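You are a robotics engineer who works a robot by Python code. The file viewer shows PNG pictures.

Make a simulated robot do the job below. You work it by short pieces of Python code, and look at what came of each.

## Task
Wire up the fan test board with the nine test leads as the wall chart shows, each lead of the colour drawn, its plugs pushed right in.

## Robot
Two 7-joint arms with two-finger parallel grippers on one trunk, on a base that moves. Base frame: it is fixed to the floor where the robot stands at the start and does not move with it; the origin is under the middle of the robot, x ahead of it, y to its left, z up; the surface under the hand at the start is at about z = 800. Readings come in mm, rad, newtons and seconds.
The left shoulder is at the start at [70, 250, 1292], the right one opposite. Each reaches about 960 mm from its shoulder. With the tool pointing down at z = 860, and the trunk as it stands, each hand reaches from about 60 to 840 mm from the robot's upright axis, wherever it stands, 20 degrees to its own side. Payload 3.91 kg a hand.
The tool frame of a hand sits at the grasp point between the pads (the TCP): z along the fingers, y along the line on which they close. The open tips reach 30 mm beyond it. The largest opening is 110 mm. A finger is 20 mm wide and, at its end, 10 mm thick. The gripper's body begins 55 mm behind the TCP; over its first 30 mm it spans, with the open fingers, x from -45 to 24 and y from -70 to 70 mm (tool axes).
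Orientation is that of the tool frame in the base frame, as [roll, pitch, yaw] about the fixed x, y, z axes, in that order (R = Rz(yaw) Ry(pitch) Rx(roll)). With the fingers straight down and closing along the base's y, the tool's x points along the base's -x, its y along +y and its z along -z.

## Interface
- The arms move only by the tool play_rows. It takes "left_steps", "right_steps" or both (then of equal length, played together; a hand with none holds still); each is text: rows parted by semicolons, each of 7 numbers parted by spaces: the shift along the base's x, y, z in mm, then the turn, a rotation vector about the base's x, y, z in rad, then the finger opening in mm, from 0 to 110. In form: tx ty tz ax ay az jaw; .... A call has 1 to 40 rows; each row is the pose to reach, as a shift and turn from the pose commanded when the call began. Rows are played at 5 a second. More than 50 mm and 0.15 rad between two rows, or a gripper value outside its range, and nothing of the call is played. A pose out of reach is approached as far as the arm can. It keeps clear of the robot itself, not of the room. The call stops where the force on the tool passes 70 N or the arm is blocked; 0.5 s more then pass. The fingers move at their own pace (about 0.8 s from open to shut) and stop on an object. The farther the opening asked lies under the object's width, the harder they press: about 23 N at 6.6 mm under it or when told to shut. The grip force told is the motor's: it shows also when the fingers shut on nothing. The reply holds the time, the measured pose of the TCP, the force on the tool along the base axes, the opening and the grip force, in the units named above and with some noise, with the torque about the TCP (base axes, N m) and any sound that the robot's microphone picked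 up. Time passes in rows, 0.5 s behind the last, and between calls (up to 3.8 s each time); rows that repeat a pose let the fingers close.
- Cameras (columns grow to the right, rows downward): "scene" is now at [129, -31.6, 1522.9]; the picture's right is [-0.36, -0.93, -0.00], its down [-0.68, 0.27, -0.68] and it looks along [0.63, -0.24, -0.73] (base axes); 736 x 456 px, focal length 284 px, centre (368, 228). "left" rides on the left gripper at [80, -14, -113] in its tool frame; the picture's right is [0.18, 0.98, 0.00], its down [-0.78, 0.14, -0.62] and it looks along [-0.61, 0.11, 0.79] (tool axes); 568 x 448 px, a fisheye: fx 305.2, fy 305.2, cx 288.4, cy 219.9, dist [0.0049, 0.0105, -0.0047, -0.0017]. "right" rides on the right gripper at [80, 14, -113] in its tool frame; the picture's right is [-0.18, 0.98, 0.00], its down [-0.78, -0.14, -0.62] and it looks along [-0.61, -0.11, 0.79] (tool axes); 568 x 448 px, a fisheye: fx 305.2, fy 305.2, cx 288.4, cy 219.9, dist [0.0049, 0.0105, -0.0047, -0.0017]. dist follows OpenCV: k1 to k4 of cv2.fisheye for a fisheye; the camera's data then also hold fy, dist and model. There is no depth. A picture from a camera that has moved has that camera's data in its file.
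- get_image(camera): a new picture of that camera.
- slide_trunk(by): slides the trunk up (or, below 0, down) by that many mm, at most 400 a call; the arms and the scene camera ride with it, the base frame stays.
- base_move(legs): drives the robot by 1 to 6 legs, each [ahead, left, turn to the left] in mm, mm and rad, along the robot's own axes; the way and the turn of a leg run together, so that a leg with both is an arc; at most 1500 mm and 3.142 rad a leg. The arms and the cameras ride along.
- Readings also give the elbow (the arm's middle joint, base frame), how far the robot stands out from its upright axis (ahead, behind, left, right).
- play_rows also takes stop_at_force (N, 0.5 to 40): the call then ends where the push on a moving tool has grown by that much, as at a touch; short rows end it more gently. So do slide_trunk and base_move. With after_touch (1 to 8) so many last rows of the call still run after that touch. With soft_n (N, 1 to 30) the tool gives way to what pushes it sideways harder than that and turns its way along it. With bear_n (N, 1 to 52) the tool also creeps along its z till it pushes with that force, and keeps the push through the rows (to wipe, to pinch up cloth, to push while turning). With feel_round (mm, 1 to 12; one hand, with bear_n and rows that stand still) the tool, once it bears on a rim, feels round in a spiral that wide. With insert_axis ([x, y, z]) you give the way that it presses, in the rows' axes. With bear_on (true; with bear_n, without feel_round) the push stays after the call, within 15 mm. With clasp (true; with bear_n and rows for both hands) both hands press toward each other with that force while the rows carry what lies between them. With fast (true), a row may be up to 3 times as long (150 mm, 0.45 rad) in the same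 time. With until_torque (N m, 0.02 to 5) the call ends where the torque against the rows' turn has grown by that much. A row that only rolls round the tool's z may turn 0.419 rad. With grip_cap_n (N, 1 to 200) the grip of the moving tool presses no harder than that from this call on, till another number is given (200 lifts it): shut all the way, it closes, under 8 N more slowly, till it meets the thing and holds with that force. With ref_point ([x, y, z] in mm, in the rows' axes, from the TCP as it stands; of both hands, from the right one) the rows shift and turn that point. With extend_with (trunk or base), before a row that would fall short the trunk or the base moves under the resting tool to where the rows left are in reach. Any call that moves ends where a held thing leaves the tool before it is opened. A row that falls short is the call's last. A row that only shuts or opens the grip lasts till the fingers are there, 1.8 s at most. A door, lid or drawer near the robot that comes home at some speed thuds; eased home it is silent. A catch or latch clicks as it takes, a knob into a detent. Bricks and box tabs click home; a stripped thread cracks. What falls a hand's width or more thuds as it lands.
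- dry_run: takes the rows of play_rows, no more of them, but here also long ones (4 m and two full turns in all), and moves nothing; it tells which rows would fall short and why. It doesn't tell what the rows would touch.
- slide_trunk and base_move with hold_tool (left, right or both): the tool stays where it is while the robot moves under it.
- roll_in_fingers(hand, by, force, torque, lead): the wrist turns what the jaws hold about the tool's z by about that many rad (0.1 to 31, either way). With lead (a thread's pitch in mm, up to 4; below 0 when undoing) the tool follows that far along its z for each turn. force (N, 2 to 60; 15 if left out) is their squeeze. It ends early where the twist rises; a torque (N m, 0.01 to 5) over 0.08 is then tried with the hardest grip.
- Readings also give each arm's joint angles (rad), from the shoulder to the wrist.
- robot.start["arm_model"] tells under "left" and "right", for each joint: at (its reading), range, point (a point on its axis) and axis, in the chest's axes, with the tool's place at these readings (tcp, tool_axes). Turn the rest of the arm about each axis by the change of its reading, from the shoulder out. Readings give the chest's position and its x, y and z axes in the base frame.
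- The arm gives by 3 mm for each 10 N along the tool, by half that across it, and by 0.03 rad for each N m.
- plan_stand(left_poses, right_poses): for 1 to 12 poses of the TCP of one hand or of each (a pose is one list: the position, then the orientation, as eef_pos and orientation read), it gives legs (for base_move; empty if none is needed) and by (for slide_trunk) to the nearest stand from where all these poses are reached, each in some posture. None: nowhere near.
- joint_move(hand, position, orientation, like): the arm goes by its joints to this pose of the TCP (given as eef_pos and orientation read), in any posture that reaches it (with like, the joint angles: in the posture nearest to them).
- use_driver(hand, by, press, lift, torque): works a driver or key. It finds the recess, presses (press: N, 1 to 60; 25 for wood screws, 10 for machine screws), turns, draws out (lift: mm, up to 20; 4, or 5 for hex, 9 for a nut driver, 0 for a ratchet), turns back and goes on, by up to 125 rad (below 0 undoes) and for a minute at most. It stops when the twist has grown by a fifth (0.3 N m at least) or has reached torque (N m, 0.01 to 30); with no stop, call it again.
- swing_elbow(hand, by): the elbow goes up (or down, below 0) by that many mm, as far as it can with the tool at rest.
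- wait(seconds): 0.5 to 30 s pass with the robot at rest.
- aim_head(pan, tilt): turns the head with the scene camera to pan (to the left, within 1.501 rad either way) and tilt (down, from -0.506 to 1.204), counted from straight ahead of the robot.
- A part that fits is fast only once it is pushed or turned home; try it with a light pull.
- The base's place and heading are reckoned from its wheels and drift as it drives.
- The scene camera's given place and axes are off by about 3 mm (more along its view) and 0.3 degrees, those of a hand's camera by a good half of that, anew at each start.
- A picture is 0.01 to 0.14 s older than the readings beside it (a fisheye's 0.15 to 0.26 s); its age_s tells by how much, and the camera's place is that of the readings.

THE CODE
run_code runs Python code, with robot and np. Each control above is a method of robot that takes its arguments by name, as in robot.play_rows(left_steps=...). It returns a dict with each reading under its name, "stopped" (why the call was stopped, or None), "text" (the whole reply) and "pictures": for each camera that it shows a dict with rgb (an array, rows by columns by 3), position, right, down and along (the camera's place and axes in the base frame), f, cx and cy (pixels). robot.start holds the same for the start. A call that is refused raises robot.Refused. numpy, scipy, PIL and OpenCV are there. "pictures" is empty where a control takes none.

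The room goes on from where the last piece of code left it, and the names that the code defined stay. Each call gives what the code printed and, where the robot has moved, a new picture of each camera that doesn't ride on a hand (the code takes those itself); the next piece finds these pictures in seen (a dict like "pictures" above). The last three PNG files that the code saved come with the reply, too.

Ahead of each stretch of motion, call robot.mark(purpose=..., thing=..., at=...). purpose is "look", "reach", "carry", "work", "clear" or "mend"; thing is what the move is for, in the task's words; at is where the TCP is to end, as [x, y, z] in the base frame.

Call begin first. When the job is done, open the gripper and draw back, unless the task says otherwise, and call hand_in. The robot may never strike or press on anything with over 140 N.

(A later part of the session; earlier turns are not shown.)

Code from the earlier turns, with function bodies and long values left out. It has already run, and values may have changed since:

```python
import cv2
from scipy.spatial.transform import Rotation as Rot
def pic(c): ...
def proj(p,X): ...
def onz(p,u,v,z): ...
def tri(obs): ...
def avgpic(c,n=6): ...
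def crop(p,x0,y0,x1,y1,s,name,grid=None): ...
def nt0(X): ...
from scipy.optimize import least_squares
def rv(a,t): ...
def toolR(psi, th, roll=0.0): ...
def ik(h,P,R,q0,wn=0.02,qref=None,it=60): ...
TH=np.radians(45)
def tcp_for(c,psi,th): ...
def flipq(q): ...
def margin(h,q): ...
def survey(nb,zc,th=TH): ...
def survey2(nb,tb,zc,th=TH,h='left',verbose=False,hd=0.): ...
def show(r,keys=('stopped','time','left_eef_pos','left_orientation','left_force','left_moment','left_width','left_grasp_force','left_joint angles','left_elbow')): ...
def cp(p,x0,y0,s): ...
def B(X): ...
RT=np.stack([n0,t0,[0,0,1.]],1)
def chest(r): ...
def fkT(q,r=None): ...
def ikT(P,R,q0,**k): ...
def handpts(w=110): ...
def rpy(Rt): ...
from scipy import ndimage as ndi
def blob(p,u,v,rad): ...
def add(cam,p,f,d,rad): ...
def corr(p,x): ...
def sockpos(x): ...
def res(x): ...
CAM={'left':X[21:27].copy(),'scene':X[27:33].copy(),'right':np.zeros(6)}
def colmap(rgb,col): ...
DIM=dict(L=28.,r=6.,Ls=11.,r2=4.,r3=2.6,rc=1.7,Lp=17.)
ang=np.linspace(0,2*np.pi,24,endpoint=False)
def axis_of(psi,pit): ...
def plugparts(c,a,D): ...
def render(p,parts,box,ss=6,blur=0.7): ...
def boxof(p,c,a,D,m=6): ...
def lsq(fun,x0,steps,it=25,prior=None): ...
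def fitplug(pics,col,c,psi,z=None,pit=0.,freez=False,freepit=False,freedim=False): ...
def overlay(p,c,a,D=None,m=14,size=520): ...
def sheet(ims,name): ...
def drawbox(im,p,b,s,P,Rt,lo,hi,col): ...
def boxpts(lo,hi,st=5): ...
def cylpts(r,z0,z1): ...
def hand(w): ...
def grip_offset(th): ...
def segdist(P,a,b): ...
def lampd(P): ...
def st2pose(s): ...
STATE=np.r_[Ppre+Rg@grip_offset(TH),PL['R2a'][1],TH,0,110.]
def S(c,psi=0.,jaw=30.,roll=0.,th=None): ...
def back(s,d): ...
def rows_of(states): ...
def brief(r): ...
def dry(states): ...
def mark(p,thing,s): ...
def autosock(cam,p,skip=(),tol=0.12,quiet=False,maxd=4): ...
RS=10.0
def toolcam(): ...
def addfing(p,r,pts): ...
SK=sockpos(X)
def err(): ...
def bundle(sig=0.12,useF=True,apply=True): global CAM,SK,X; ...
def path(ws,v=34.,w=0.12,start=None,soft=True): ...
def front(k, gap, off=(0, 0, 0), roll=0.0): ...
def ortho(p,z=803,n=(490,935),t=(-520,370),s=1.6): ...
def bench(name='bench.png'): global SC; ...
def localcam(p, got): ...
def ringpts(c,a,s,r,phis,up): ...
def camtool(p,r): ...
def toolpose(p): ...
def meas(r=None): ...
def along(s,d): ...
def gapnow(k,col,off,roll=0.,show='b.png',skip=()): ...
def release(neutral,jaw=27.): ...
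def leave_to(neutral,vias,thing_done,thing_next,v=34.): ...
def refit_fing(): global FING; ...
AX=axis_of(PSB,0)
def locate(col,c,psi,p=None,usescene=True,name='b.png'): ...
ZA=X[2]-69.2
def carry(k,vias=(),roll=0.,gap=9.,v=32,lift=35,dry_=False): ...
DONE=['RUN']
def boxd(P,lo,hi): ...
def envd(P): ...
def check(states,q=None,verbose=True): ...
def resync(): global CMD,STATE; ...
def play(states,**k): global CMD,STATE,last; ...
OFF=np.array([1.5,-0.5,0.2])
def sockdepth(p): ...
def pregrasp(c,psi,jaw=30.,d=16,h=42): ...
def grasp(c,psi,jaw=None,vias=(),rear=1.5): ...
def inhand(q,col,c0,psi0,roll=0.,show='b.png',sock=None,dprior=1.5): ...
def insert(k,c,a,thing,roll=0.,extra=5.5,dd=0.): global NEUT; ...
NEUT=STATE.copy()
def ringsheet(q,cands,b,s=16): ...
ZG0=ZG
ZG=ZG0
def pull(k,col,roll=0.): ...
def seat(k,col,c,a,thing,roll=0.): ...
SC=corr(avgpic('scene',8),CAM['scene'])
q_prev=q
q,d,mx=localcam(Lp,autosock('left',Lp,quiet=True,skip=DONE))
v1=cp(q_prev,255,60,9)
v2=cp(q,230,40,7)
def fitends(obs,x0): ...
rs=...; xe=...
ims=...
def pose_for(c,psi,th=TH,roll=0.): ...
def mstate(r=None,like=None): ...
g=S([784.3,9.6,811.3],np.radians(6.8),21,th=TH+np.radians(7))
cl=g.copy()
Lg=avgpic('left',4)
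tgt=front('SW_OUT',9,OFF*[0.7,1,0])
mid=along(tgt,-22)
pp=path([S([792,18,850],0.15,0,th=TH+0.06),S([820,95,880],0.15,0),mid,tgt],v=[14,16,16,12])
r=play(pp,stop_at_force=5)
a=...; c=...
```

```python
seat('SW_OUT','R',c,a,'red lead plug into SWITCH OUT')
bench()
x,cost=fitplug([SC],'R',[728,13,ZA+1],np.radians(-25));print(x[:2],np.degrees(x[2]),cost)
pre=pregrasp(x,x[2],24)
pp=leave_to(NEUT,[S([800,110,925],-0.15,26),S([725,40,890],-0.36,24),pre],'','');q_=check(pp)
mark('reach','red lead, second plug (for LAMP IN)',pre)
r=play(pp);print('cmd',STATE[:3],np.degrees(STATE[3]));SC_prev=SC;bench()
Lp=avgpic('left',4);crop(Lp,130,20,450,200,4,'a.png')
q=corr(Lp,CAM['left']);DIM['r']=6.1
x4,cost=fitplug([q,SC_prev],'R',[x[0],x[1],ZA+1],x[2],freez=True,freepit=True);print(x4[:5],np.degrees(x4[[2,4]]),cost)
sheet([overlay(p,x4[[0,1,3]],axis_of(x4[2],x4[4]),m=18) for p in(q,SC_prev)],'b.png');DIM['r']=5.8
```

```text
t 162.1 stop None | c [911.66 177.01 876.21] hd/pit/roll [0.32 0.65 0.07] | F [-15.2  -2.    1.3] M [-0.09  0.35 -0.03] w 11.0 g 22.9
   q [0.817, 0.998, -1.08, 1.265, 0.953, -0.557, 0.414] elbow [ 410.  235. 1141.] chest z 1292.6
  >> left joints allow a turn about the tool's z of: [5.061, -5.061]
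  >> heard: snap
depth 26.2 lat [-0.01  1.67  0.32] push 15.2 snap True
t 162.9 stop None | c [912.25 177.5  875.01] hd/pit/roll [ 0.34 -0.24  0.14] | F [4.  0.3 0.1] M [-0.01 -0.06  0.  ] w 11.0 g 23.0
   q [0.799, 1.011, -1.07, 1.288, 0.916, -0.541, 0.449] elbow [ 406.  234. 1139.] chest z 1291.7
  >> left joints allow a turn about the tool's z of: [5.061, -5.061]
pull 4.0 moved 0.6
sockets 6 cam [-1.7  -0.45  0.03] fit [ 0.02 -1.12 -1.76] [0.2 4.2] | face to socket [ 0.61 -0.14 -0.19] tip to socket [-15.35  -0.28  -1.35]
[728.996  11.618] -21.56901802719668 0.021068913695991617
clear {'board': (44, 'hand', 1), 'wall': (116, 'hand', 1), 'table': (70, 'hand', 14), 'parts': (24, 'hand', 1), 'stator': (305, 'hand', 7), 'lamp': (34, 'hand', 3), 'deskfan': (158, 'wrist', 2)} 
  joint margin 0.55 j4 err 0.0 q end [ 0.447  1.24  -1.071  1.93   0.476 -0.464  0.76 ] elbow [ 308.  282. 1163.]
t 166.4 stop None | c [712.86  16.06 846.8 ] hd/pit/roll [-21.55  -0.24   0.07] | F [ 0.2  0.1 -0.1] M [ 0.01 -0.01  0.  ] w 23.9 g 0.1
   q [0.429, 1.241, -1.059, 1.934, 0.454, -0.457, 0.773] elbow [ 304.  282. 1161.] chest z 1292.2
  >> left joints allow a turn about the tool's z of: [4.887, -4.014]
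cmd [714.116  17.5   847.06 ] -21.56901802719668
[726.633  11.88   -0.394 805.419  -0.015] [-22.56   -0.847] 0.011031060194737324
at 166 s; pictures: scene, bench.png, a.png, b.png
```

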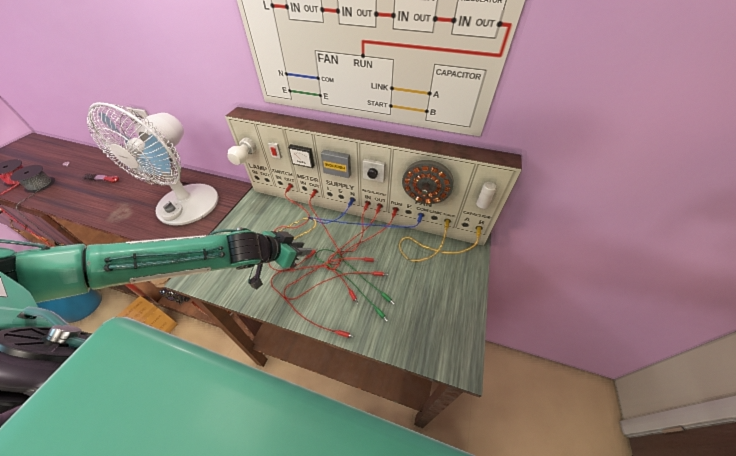

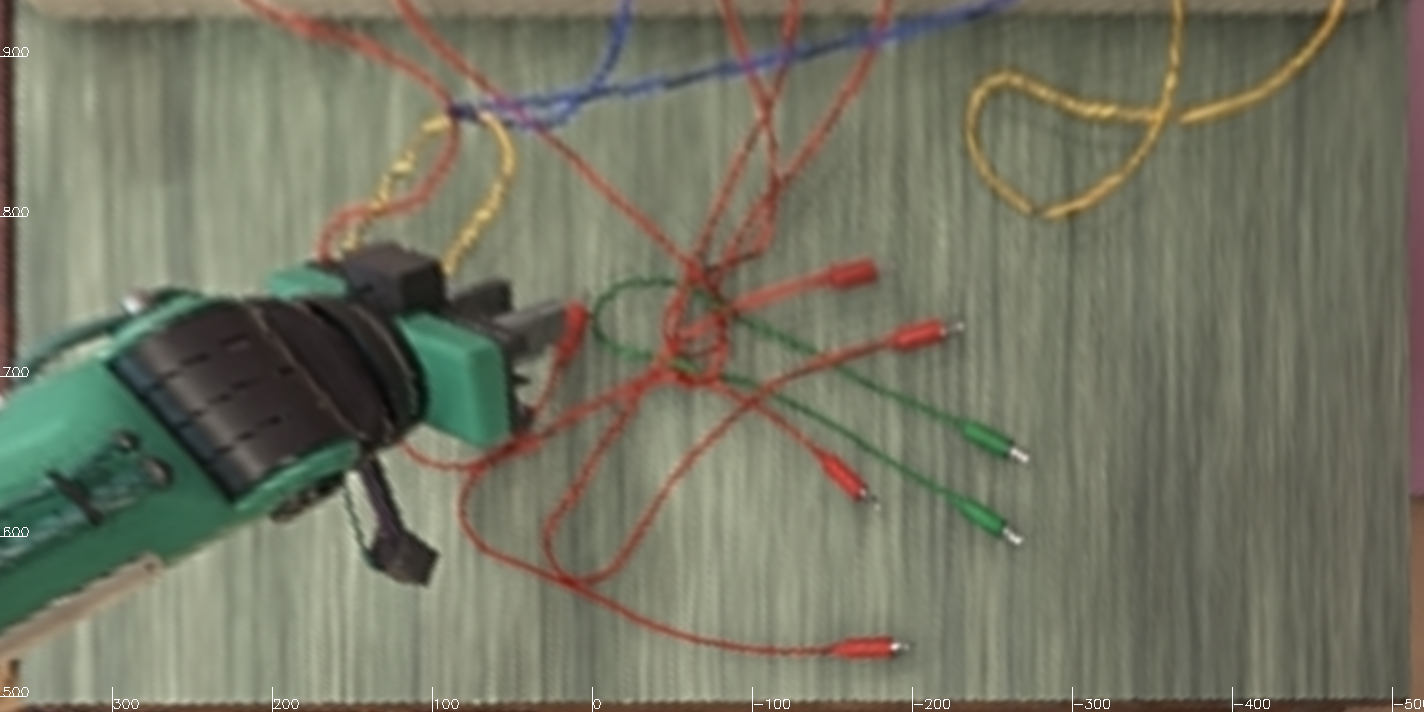

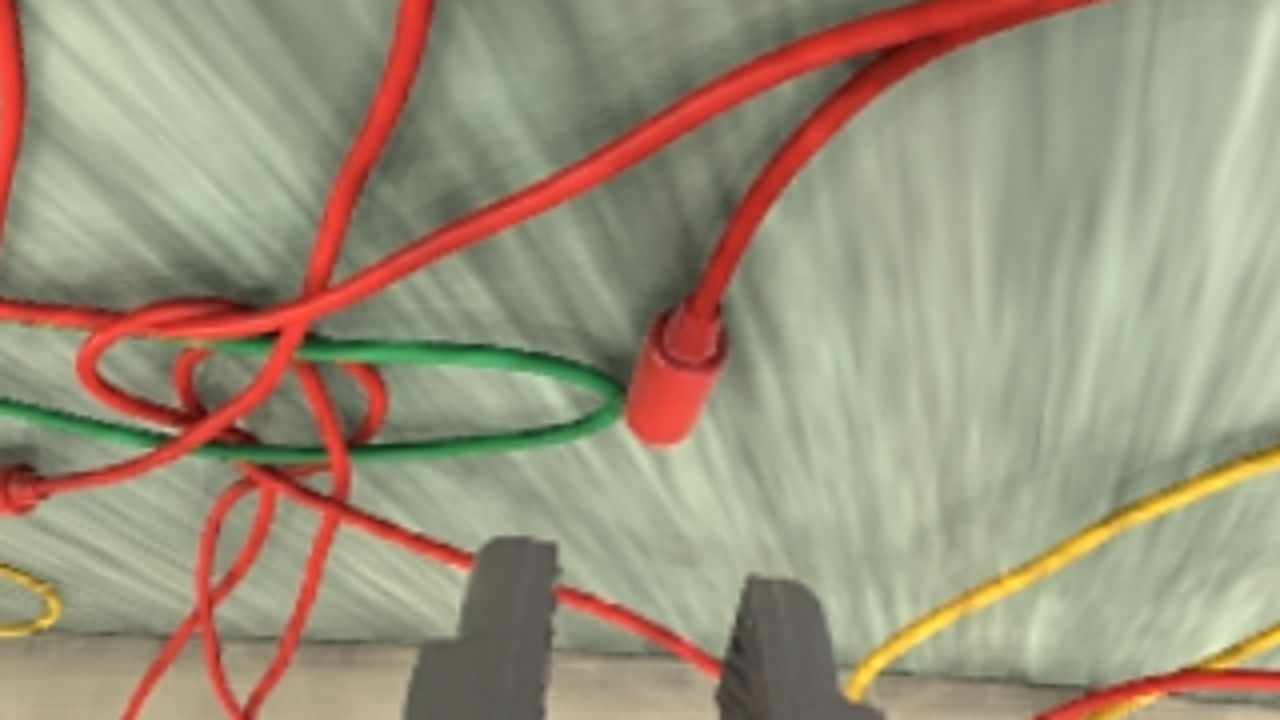

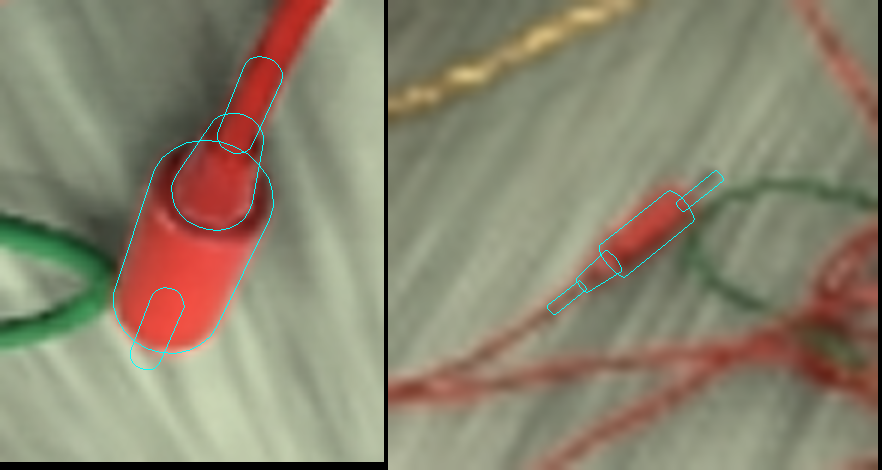

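```python
v=cp(q,130,20,4);cc=np.array([727,11.7,0]);aa=axis_of(-0.394,0);ll=np.array([-aa[1],aa[0],0])
for uv in [(615,400),(600,380),(540,362),(480,352),(420,348)]:
    Xp=nt0(onz(*v(*uv),803.5));print(((Xp-cc)@aa).round(1),((Xp-cc)@ll).round(1),end=' | ')
print()
g=S([726,12,ZG],-0.394,0)
for ro in (60,66):
    RO=np.radians(ro);tgt=front('LAMP_IN',9,OFF,RO);up=g.copy();up[2]+=35;mid=along(tgt,-35)
    pp=path([up,S([775,130,905],-0.15,0,roll=0.35),S([820,270,890],0,0,roll=RO*0.93),mid,tgt],v=[22,34,34,26,14],start=g)
    print(ro,len(pp));qe=check(pp+[along(tgt,14),along(tgt,27)])
    P,R=st2pose(along(tgt,27));H=P+hand(22)@R.T
    print('SW_OUT plug',(segdist(H,SK['SW_OUT'],SK['SW_OUT']-[45,0,0])-6).min().round(),'lamp',envd(H)['lamp'].min().round())
    rr=robot.dry_run(left_steps=rows_of(pp+[along(tgt,27)]));print(rr['text'])
```

```text
14.6 -7.5 | 8.1 -10.8 | 5.1 -20.9 | 4.8 -30.7 | 6.4 -40.5 | 
60 19
clear {'board': (41, 'hand', 20), 'wall': (113, 'hand', 20), 'table': (36, 'hand', 0), 'parts': (43, 'hand', 20), 'stator': (302, 'hand', 2), 'lamp': (25, 'hand', 20), 'deskfan': (129, 'hand', 14)} 
  joint margin 0.59 j4 err 0.0 q end [ 0.729  0.876 -1.053  1.084 -0.236 -0.805  0.575] elbow [ 421.  205. 1098.]
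SW_OUT plug 28.0 lamp 25.0
every row is in reach
66 20
clear {'board': (41, 'hand', 21), 'wall': (113, 'hand', 21), 'table': (36, 'hand', 0), 'parts': (49, 'hand', 21), 'stator': (302, 'hand', 2), 'lamp': (33, 'hand', 21), 'deskfan': (137, 'hand', 15)} 
  joint margin 0.59 j4 err 0.0 q end [ 0.726  0.852 -1.072  1.059 -0.345 -0.847  0.592] elbow [ 425.  198. 1091.]
SW_OUT plug 31.0 lamp 33.0
every row is in reach
at 166 s; pictures: scene
```

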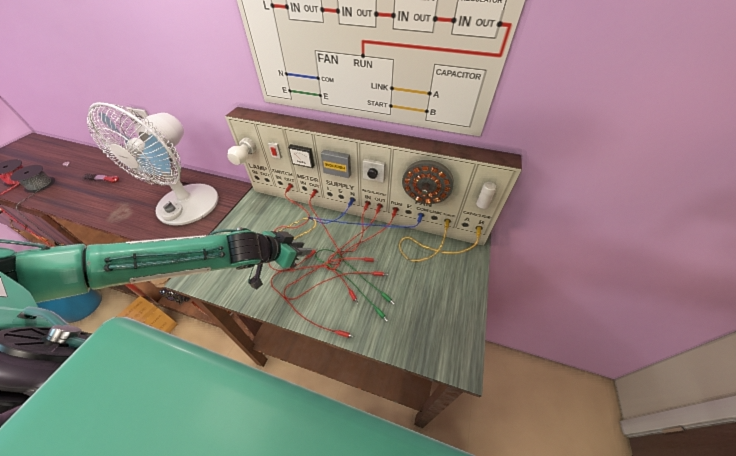

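```python
r=grasp([727.3,11.9],-0.394,jaw=22)
assert 10<r['left_width']<13
RO=np.radians(60);tgt=front('LAMP_IN',10,OFF+[0,1.0,0.3],RO);up=STATE.copy();up[2]+=35;mid=along(tgt,-35)
pp=path([up,S([775,130,905],-0.15,0,roll=0.35),S([820,270,890],0,0,roll=RO*0.93),mid,tgt],v=[22,28,28,22,14]);check(pp)
mark('carry','red lead plug to LAMP IN',tgt)
r=play(pp);print('cmd',STATE[:3])
c,a,x=gapnow('LAMP_IN','R',OFF,RO,skip=DONE);Lr=avgpic('left',4);crop(Lr,0,0,568,300,2,'a.png');bench()
```

```text
t 168.1 stop None | c [726.33  12.42 804.9 ] hd/pit/roll [-22.95   0.02   0.1 ] | F [-0.6 -0.1 -0.6] M [-0.03  0.02  0.02] w 11.0 g 22.7
   q [0.433, 1.157, -1.089, 1.815, 0.457, -0.403, 0.712] elbow [ 319.  266. 1138.] chest z 1292.2
  >> left joints allow a turn about the tool's z of: [5.236, -4.014]
clear {'board': (69, 'hand', 19), 'wall': (141, 'hand', 19), 'table': (36, 'hand', 0), 'parts': (65, 'hand', 19), 'stator': (303, 'hand', 2), 'lamp': (29, 'hand', 19), 'deskfan': (129, 'hand', 15)} 
  joint margin 0.58 j4 err 0.0 q end [ 0.673  0.941 -1.049  1.196 -0.24  -0.85   0.61 ] elbow [ 398.  222. 1103.]
t 172.4 stop None | c [885.07 310.25 873.44] hd/pit/roll [ 0.13  0.13 60.  ] | F [-0.2 -0.3  0.3] M [0.01 0.01 0.01] w 11.0 g 22.8
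   q [0.688, 0.958, -1.084, 1.21, -0.234, -0.853, 0.632] elbow [ 395.  225. 1107.] chest z 1291.9
  >> left joints allow a turn about the tool's z of: [4.363, -6.283]
cmd [886.129 309.868 873.577]
sockets 0 cam [0. 0. 0.] fit [ 0.26 -0.38  0.44] [0.1 3.1] | face to socket [26.82  1.26  0.88] tip to socket [10.84  1.98  0.42]
at 172 s; pictures: scene, b.png, a.png, bench.png
```

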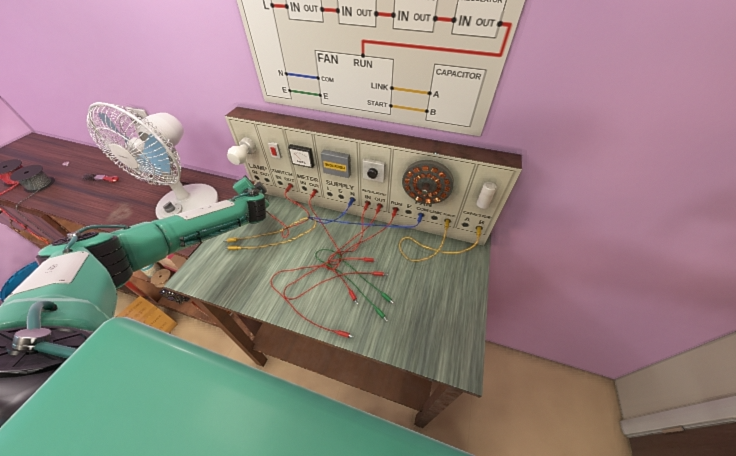

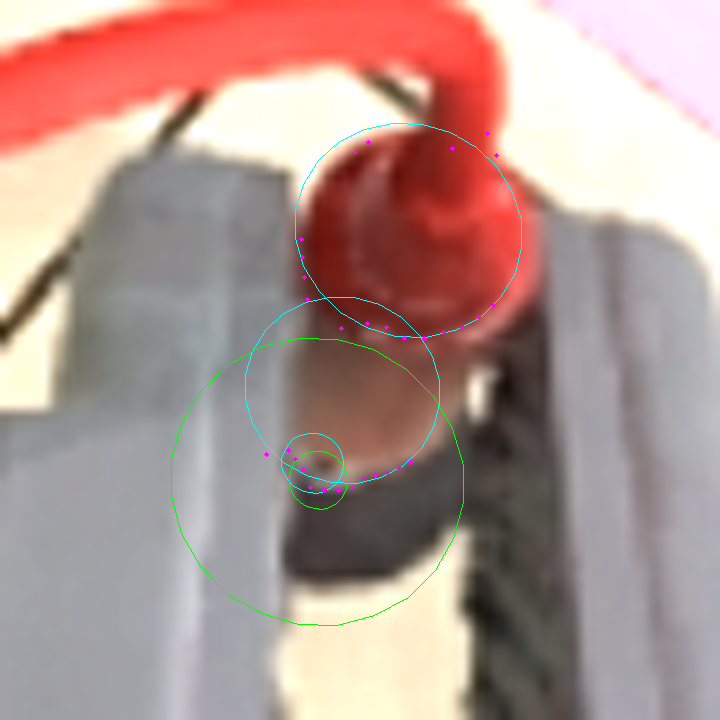

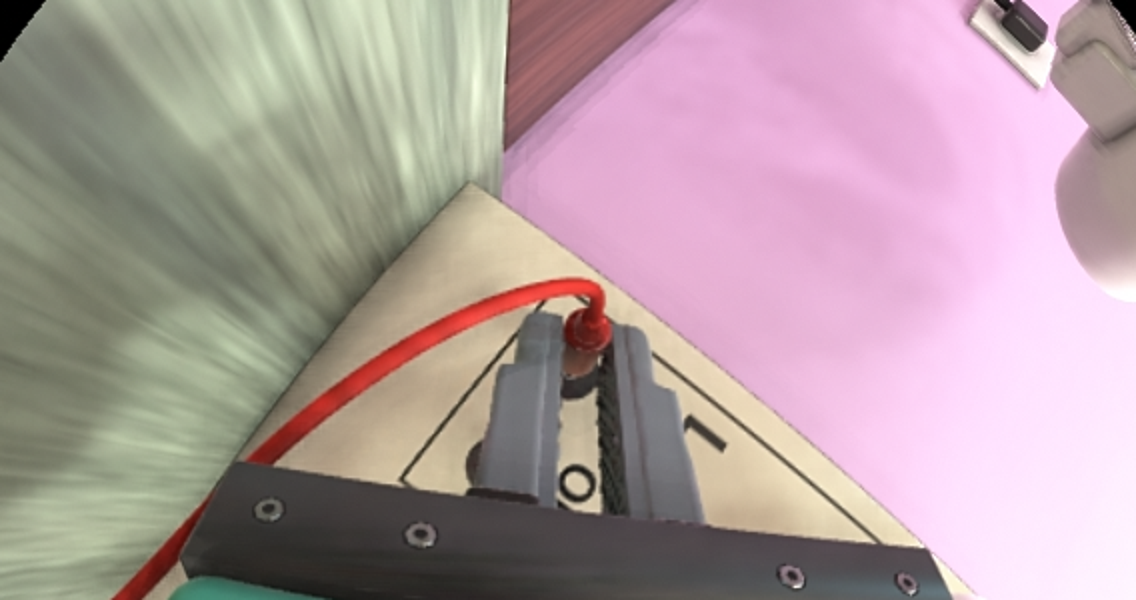

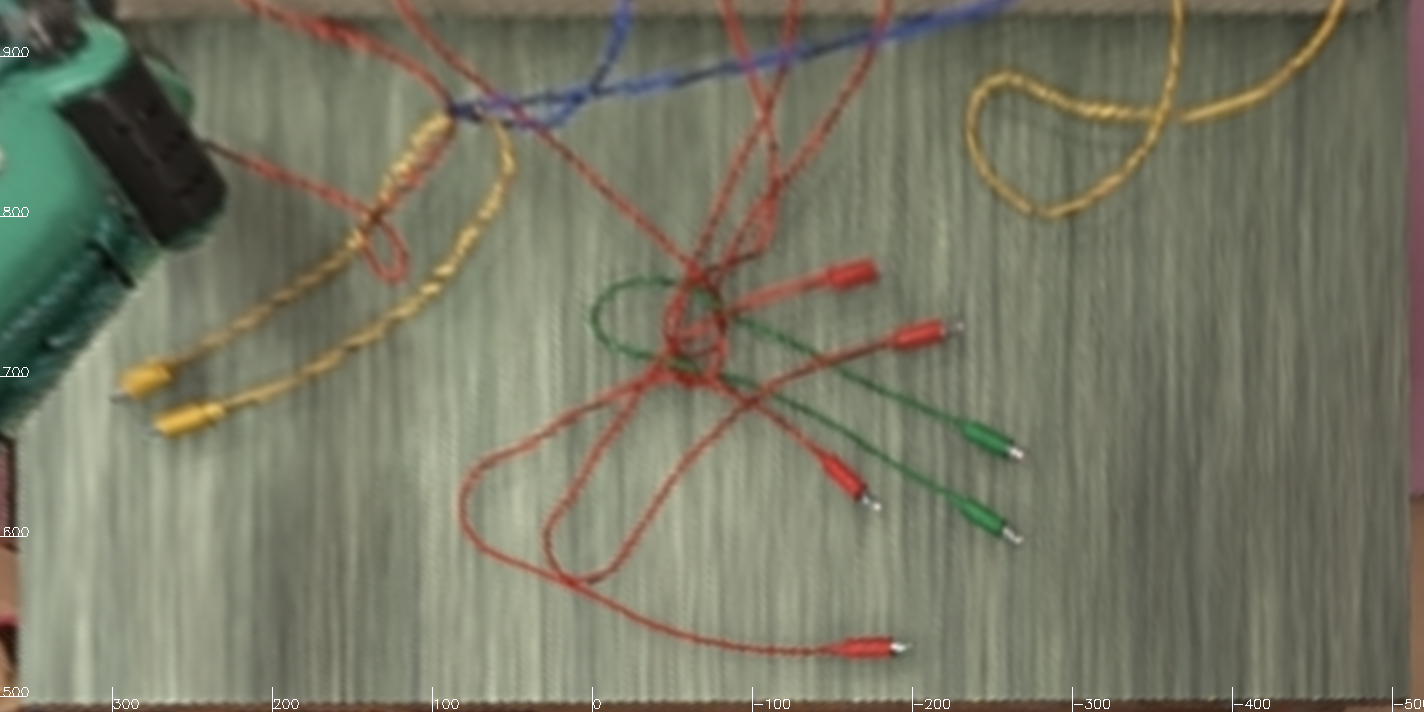

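```python
Lr=avgpic('left',12);q=corr(Lr,CAM['left'])
b=np.array([268,148,316,208]);s=18
raw=cv2.resize(Lr['rgb'][b[1]:b[3],b[0]:b[2]],None,fx=s,fy=s,interpolation=cv2.INTER_CUBIC)
def arcfit(q,k,phis,roll,rng=7):
    gray=q['rgb'].astype(np.float32).mean(2);up=rv([1,0,0],roll)[:,2];d=np.zeros(3);e1=np.cross(up,AX)
    for rg in(rng,2):
        c=SK[k]+d;uv=proj(q,ringpts(c,AX,0,RS,phis,up)@RT.T);nr=uv-proj(q,B(c));nr/=np.linalg.norm(nr,axis=1)[:,None];E=[]
        ds=np.arange(-rg,rg+.01,.125)
        for u,n_ in zip(uv,nr):
            xy=u+np.outer(ds,n_);gr=np.gradient(ndi.map_coordinates(gray,[xy[:,1],xy[:,0]],order=3,prefilter=False));E.append(u+ds[gr.argmax()]*n_)
        E=np.array(E)
        f=least_squares(lambda y:((proj(q,ringpts(SK[k]+y[0]*e1+y[1]*up,AX,0,RS,phis,up)@RT.T)-E)*nr).sum(1),[d@e1,d@up],loss='soft_l1',f_scale=.3);d=f.x[0]*e1+f.x[1]*up
    return d,E,f.fun
d,E,fu=arcfit(q,'LAMP_IN',np.radians(np.linspace(-3,50,12)),RO);print(d,fu)
im=raw.copy();tp=lambda uv:((uv-b[:2]+.5)*s).round().astype(np.int32)
for e in E: cv2.circle(im,tuple(tp(e).tolist()),3,(255,0,255),-1)
for r_ in(2,10): cv2.polylines(im,[tp(proj(q,ringpts(SK['LAMP_IN']+d,AX,0,r_,ang,np.array([0,0,1.]))@RT.T))],True,(0,255,0),1)
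sheet([raw,im],'a.png')
```

```text
[-0.002  2.642 -0.661] [ 0.148 -0.278 -0.58  -0.133  0.438  0.382  0.199  0.013 -0.051  0.007 -0.065 -0.141]
at 172 s; pictures: a.png
```

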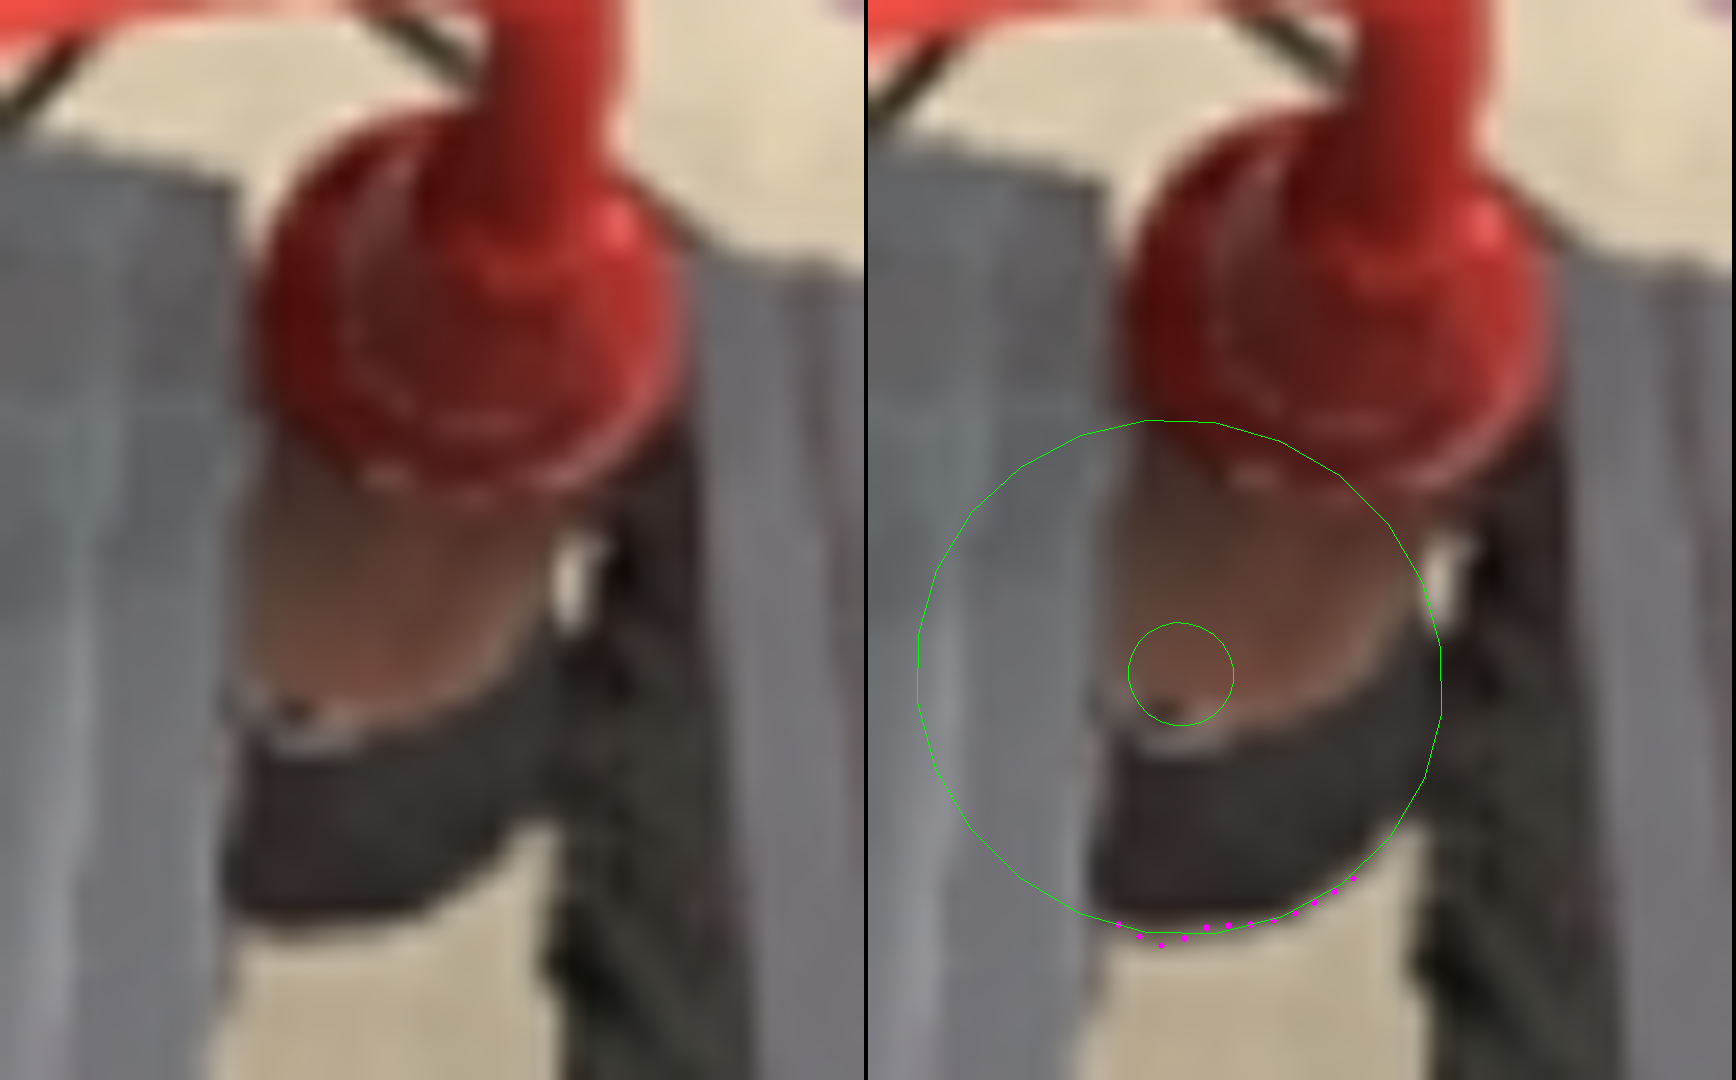

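```python
def manual(q,rear,frontc,roll,off=None):
    m=mstate();Rh=rv([0,0,1],m[3])@rv([1,0,0],roll);c0=m[:3]+Rh@(OFF if off is None else off)
    def res(x):
        c=c0+Rh@x[:3];a=Rh@axis_of(x[3],x[4])
        return np.r_[(proj(q,B(c-a*13.75))-rear)/.4,(proj(q,B(c+a*13.75))-frontc)/.5,x[0]/1.0,x[1]/2,x[2]/1.5,x[3]/.008,x[4]/.04]
    x=least_squares(res,np.zeros(5),x_scale=[1,1,1,.03,.03]).x;return c0+Rh@x[:3],Rh@axis_of(x[3],x[4]),x
v=cp(q,268,148,18)
c,a,x=manual(q,np.array(v(469,312)[1:]),np.array(v(357,558)[1:]),RO);print(x[:3],np.degrees(x[3:]))
c=c-d
print('face',SK['LAMP_IN']-c-a*13.75,'tip',SK['LAMP_IN']-c-a*29.75)
```

```text
[0.072 0.362 0.502] [0.116 0.212]
face [26.983  2.973 -0.118] tip [10.983  2.973 -0.175]
at 172 s; pictures: none, as the robot has not moved
```

```python
seat('LAMP_IN','R',c,a,'red lead plug into LAMP IN',RO)
bench()
```

```text
t 174.6 stop None | c [911.69 311.39 875.67] hd/pit/roll [ 0.53  0.51 60.2 ] | F [-16.7  -3.5   0.1] M [0.02 0.2  0.21] w 10.9 g 22.8
   q [0.74, 0.887, -1.079, 1.089, -0.222, -0.808, 0.583] elbow [ 424.  207. 1103.] chest z 1292.2
  >> left joints allow a turn about the tool's z of: [4.363, -6.283]
  >> heard: snap
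depth 27.0 lat [-0.02  2.53  0.16] push 16.7 snap True
t 175.4 stop None | c [911.03 311.84 874.61] hd/pit/roll [ 0.17  0.19 60.16] | F [ 1.6  0.9 -0.2] M [-0.02  0.02  0.06] w 10.9 g 22.7
   q [0.73, 0.899, -1.073, 1.105, -0.232, -0.808, 0.595] elbow [ 420.  208. 1102.] chest z 1292.9
  >> left joints allow a turn about the tool's z of: [4.363, -6.283]
pull 1.6 moved -0.66
sockets 0 cam [0. 0. 0.] fit [-0.11 -0.02  0.25] [1.4 2.2] | face to socket [ 1.22 -1.03 -0.68] tip to socket [-14.76  -0.75  -1.33]
at 175 s; pictures: scene, c.png, bench.png
```

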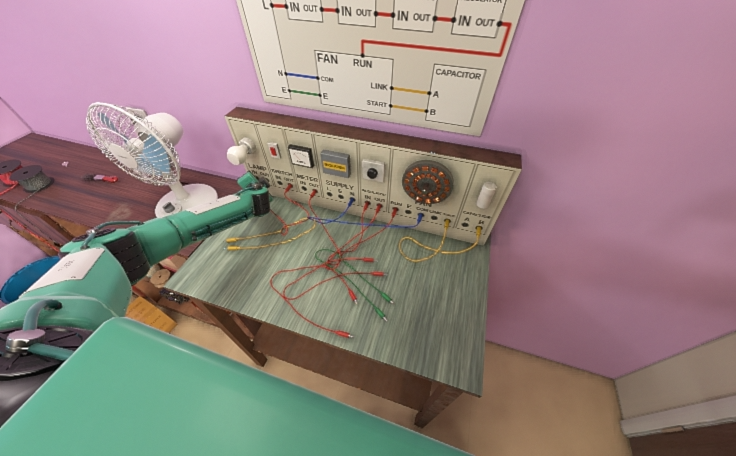

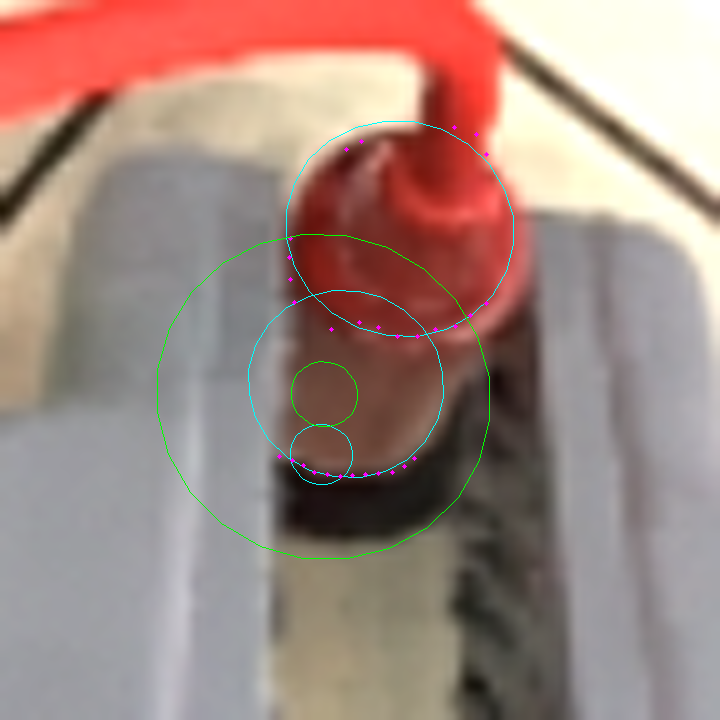

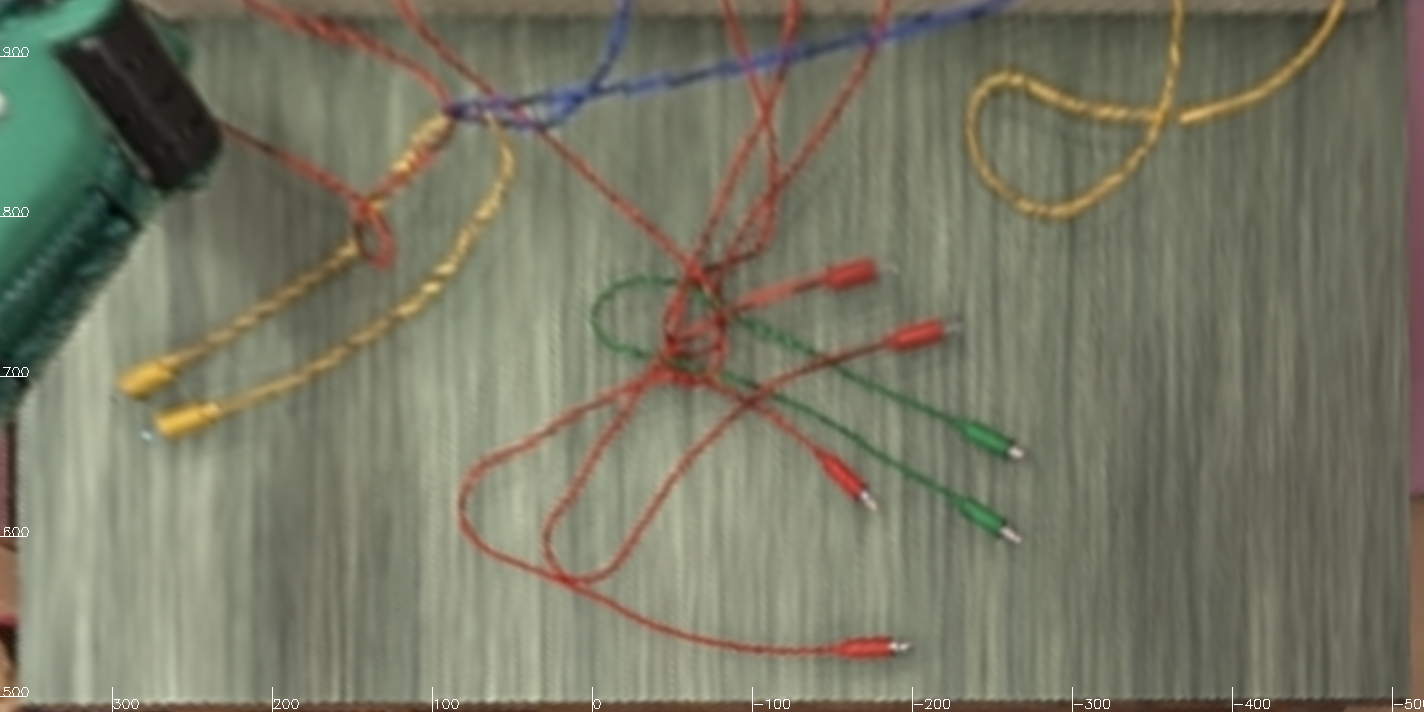

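```python
xY=[fitplug([SC],'Y',c_+[ZA],np.radians(p))[0] for c_,p in(([672,257],105),([697,280],110))]
for x in xY: print(x[:2],np.degrees(x[2]))
x=xY[0];pre=pregrasp(x,x[2],24)
pp=leave_to(NEUT,[S([800,255,915],0.25,24,roll=0.7),S([720,240,890],1.1,24,roll=0.2),pre],'','');q_=check(pp);r=dry(pp)
g=S([x[0],x[1],ZG],x[2],0);q_=check(path([g],start=pre),q_)
up=g.copy();up[2]+=40
p2=path([up,S([600,120,930],0.9,0),S([560,-120,1020],-0.1,0),S([560,-400,1120],-0.7,0)],start=g);q_=check(p2,q_)
rr=robot.dry_run(left_steps=rows_of(pp[::2]+[g]+p2[::2]+[p2[-1]]));print(rr['text'])
```

```text
[672.644 254.134] 106.2845443660446
[678.817 260.894] 201.7709837273627
clear {'board': (43, 'hand', 0), 'wall': (115, 'hand', 0), 'table': (51, 'hand', 1), 'parts': (45, 'hand', 1), 'stator': (277, 'wrist', 27), 'lamp': (24, 'hand', 0), 'deskfan': (133, 'hand', 0)} 
  joint margin 0.08 j6 err 0.0 q end [ 0.432  0.828 -0.598  1.49   0.247 -1.93   2.088] elbow [ 367.  196. 1046.]
28 rows: every row is in reach
clear {'board': (143, 'wrist', 0), 'wall': (215, 'wrist', 0), 'table': (28, 'hand', 4), 'parts': (117, 'wrist', 0), 'stator': (279, 'wrist', 0), 'lamp': (132, 'hand', 0), 'deskfan': (210, 'hand', 0)} 
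  joint margin 0.09 j6 err 0.0 q end [ 0.404  0.808 -0.61   1.396  0.227 -1.826  2.1  ] elbow [ 362.  191. 1037.]
clear {'board': (146, 'wrist', 0), 'wall': (218, 'wrist', 0), 'table': (40, 'hand', 0), 'parts': (120, 'wrist', 0), 'stator': (291, 'wrist', 3), 'lamp': (124, 'hand', 2), 'deskfan': (197, 'hand', 2)} 
  joint margin 0.00 j4 err 89.8 q end [ 0.939  0.229 -1.145  2.457  0.534 -1.841  0.958] elbow [ 557.  -18. 1067.]
left hand would fall short: row 23, 24, 25, 26, 27, 28, 29, 30, 31, 32 (row 23: joint 4 at its end (1 is at the shoulder); short by 14.0 mm and 0.052 rad; another posture of the arm reaches the last pose; with extend_with the robot looks for a place from which the rows are in reach)
at 175 s; pictures: scene
```

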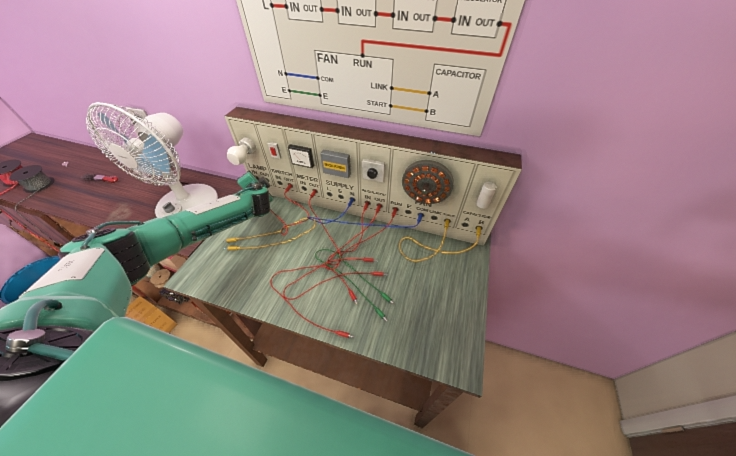

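```python
p2=path([up,S([670,120,920],0.8,0),S([660,-120,970],-0.35,0),S([600,-480,1020],-1.15,0)],start=g)
rr=robot.dry_run(left_steps=rows_of(pp[::2]+[g]+p2[::2]+[p2[-1]]));print(rr['text'])
mark('reach','yellow lead for LINK to A, first plug',pre)
r=play(pp);print('cmd',STATE[:3],np.degrees(STATE[3]));SC_prev=SC;bench()
Lp=avgpic('left',4);crop(Lp,0,0,568,300,2,'a.png')
SC=SC_prev;c,psi=locate('Y',x[:2],x[2],Lp)
```

```text
every row is in reach
t 181.4 stop None | c [677.1  236.99 849.8 ] hd/pit/roll [105.98  -0.35   0.04] | F [-0.3  0.1 -0.3] M [ 0.01  0.03 -0.01] w 23.9 g 0.1
   q [0.426, 0.834, -0.595, 1.503, 0.244, -1.932, 2.087] elbow [ 365.  195. 1047.] chest z 1292.4
  >> left joints allow a turn about the tool's z of: [5.585, -1.745]
cmd [677.131 238.776 847.06 ] 106.2845443660446
hand cam [670.155 256.839] 109.9 0.061
scene    [672.783 254.077] 106.1 0.312
at 181 s; pictures: scene, bench.png, a.png, b.png
```

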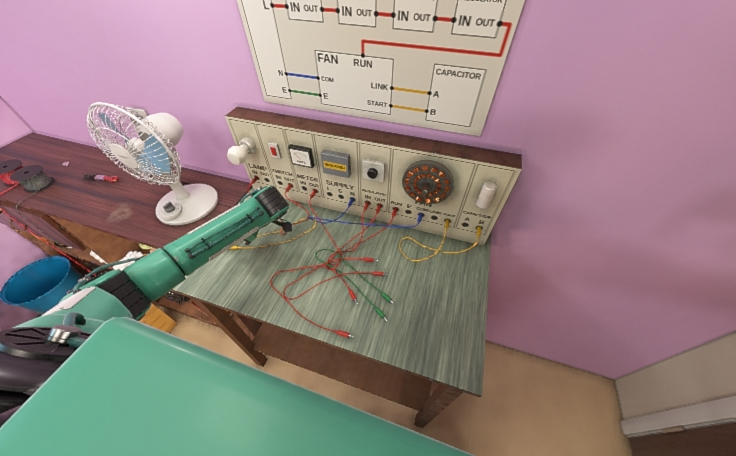

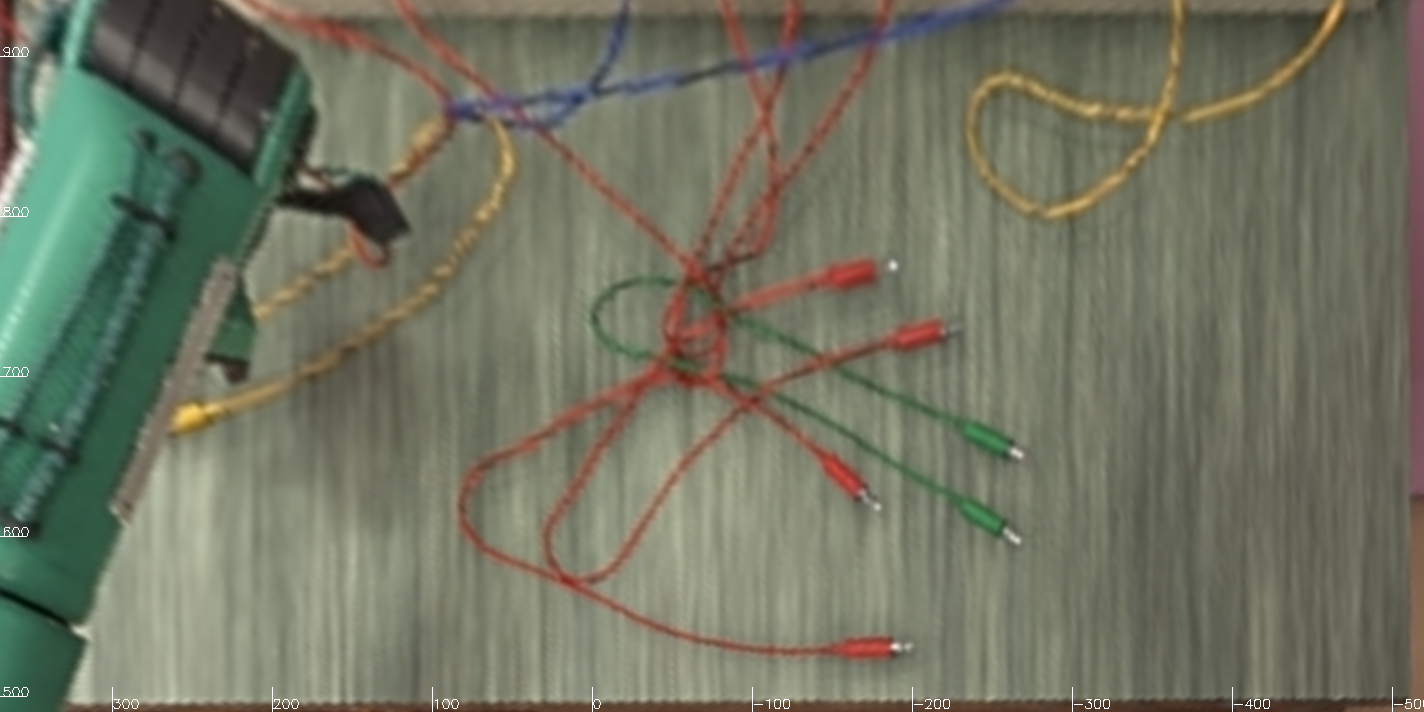

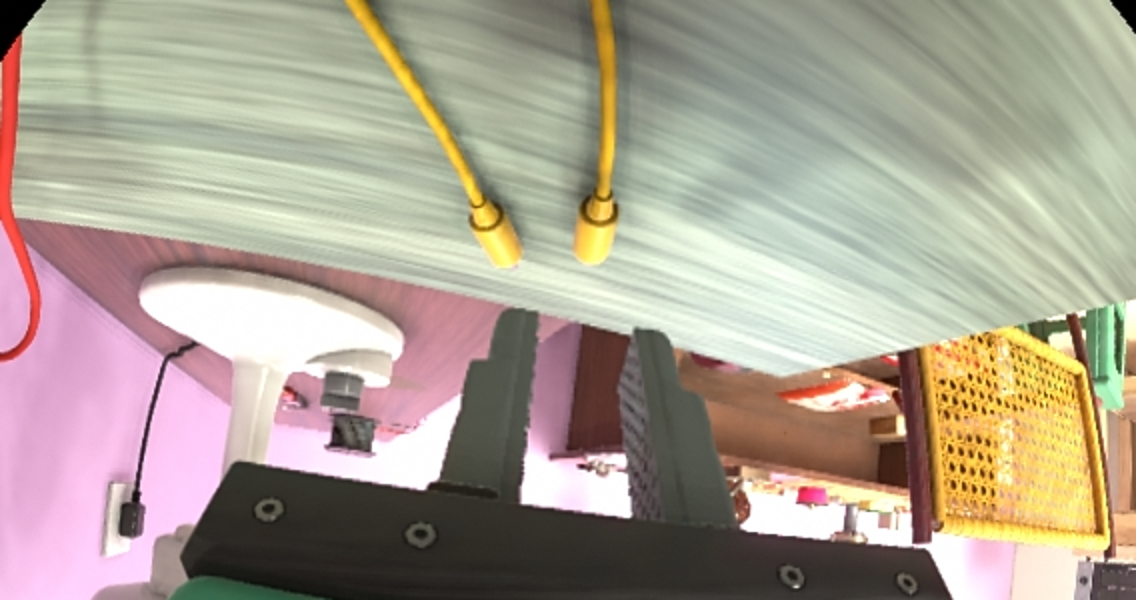

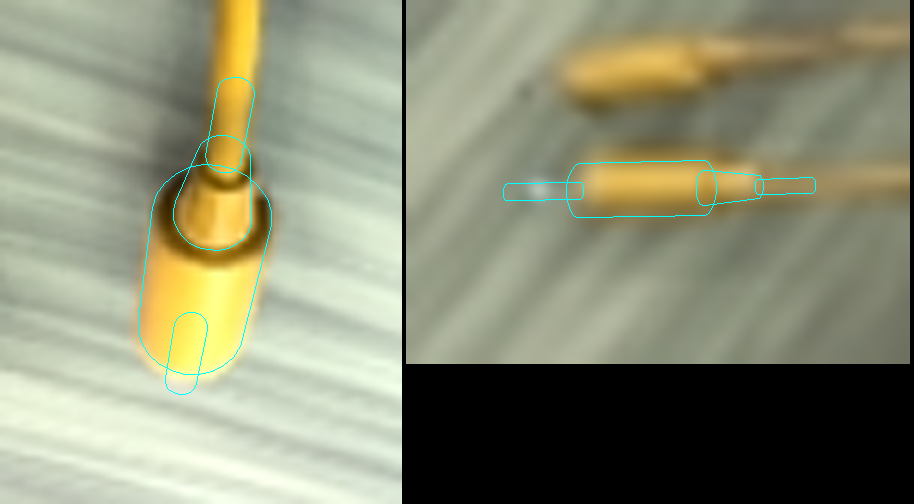

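```python
ZG=ZG0-0.8;r=grasp([670.2,257.2],np.radians(109));ZG=ZG0
assert 10<r['left_width']<13
up=STATE.copy();up[2]+=40
E1=S([650,-260,975],-0.7,0)
pp=path([up,S([675,120,915],0.85,0),S([670,-110,955],-0.2,0),E1],v=[22,32,30,22]);check(pp)
mark('carry','yellow lead, drawn out of the blue loop',S([600,-480,1020],-1.15,0))
r=play(pp);bench();crop(SC,200,170,500,340,5,'a.png')
```

```text
t 183.1 stop None | c [671.48 254.82 806.28] hd/pit/roll [108.83   0.12   0.27] | F [-0.2  0.   0.8] M [-0.02 -0.03  0.  ] w 10.9 g 22.9
   q [0.41, 0.808, -0.604, 1.381, 0.244, -1.843, 2.121] elbow [ 362.  190. 1037.] chest z 1292.6
  >> left joints allow a turn about the tool's z of: [5.585, -1.745]
clear {'board': (141, 'wrist', 0), 'wall': (213, 'wrist', 0), 'table': (35, 'hand', 0), 'parts': (115, 'wrist', 1), 'stator': (234, 'hand', 31), 'lamp': (121, 'hand', 3), 'deskfan': (195, 'hand', 2)} 
  joint margin 0.07 j6 err 0.0 q end [ 0.67   0.812 -1.111  2.314  0.508 -1.122  0.665] elbow [ 420.  187. 1072.]
t 189.9 stop None | c [ 649.2  -259.62  975.29] hd/pit/roll [-40.07   0.07   0.13] | F [ 0.2  0.1 -1. ] M [-0.02  0.    0.  ] w 11.5 g 22.9
   q [0.649, 0.813, -1.091, 2.328, 0.501, -1.129, 0.658] elbow [ 417.  184. 1071.] chest z 1292.4
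  >> left joints allow a turn about the tool's z of: [4.887, -3.491]
at 190 s; pictures: scene, bench.png, a.png
```

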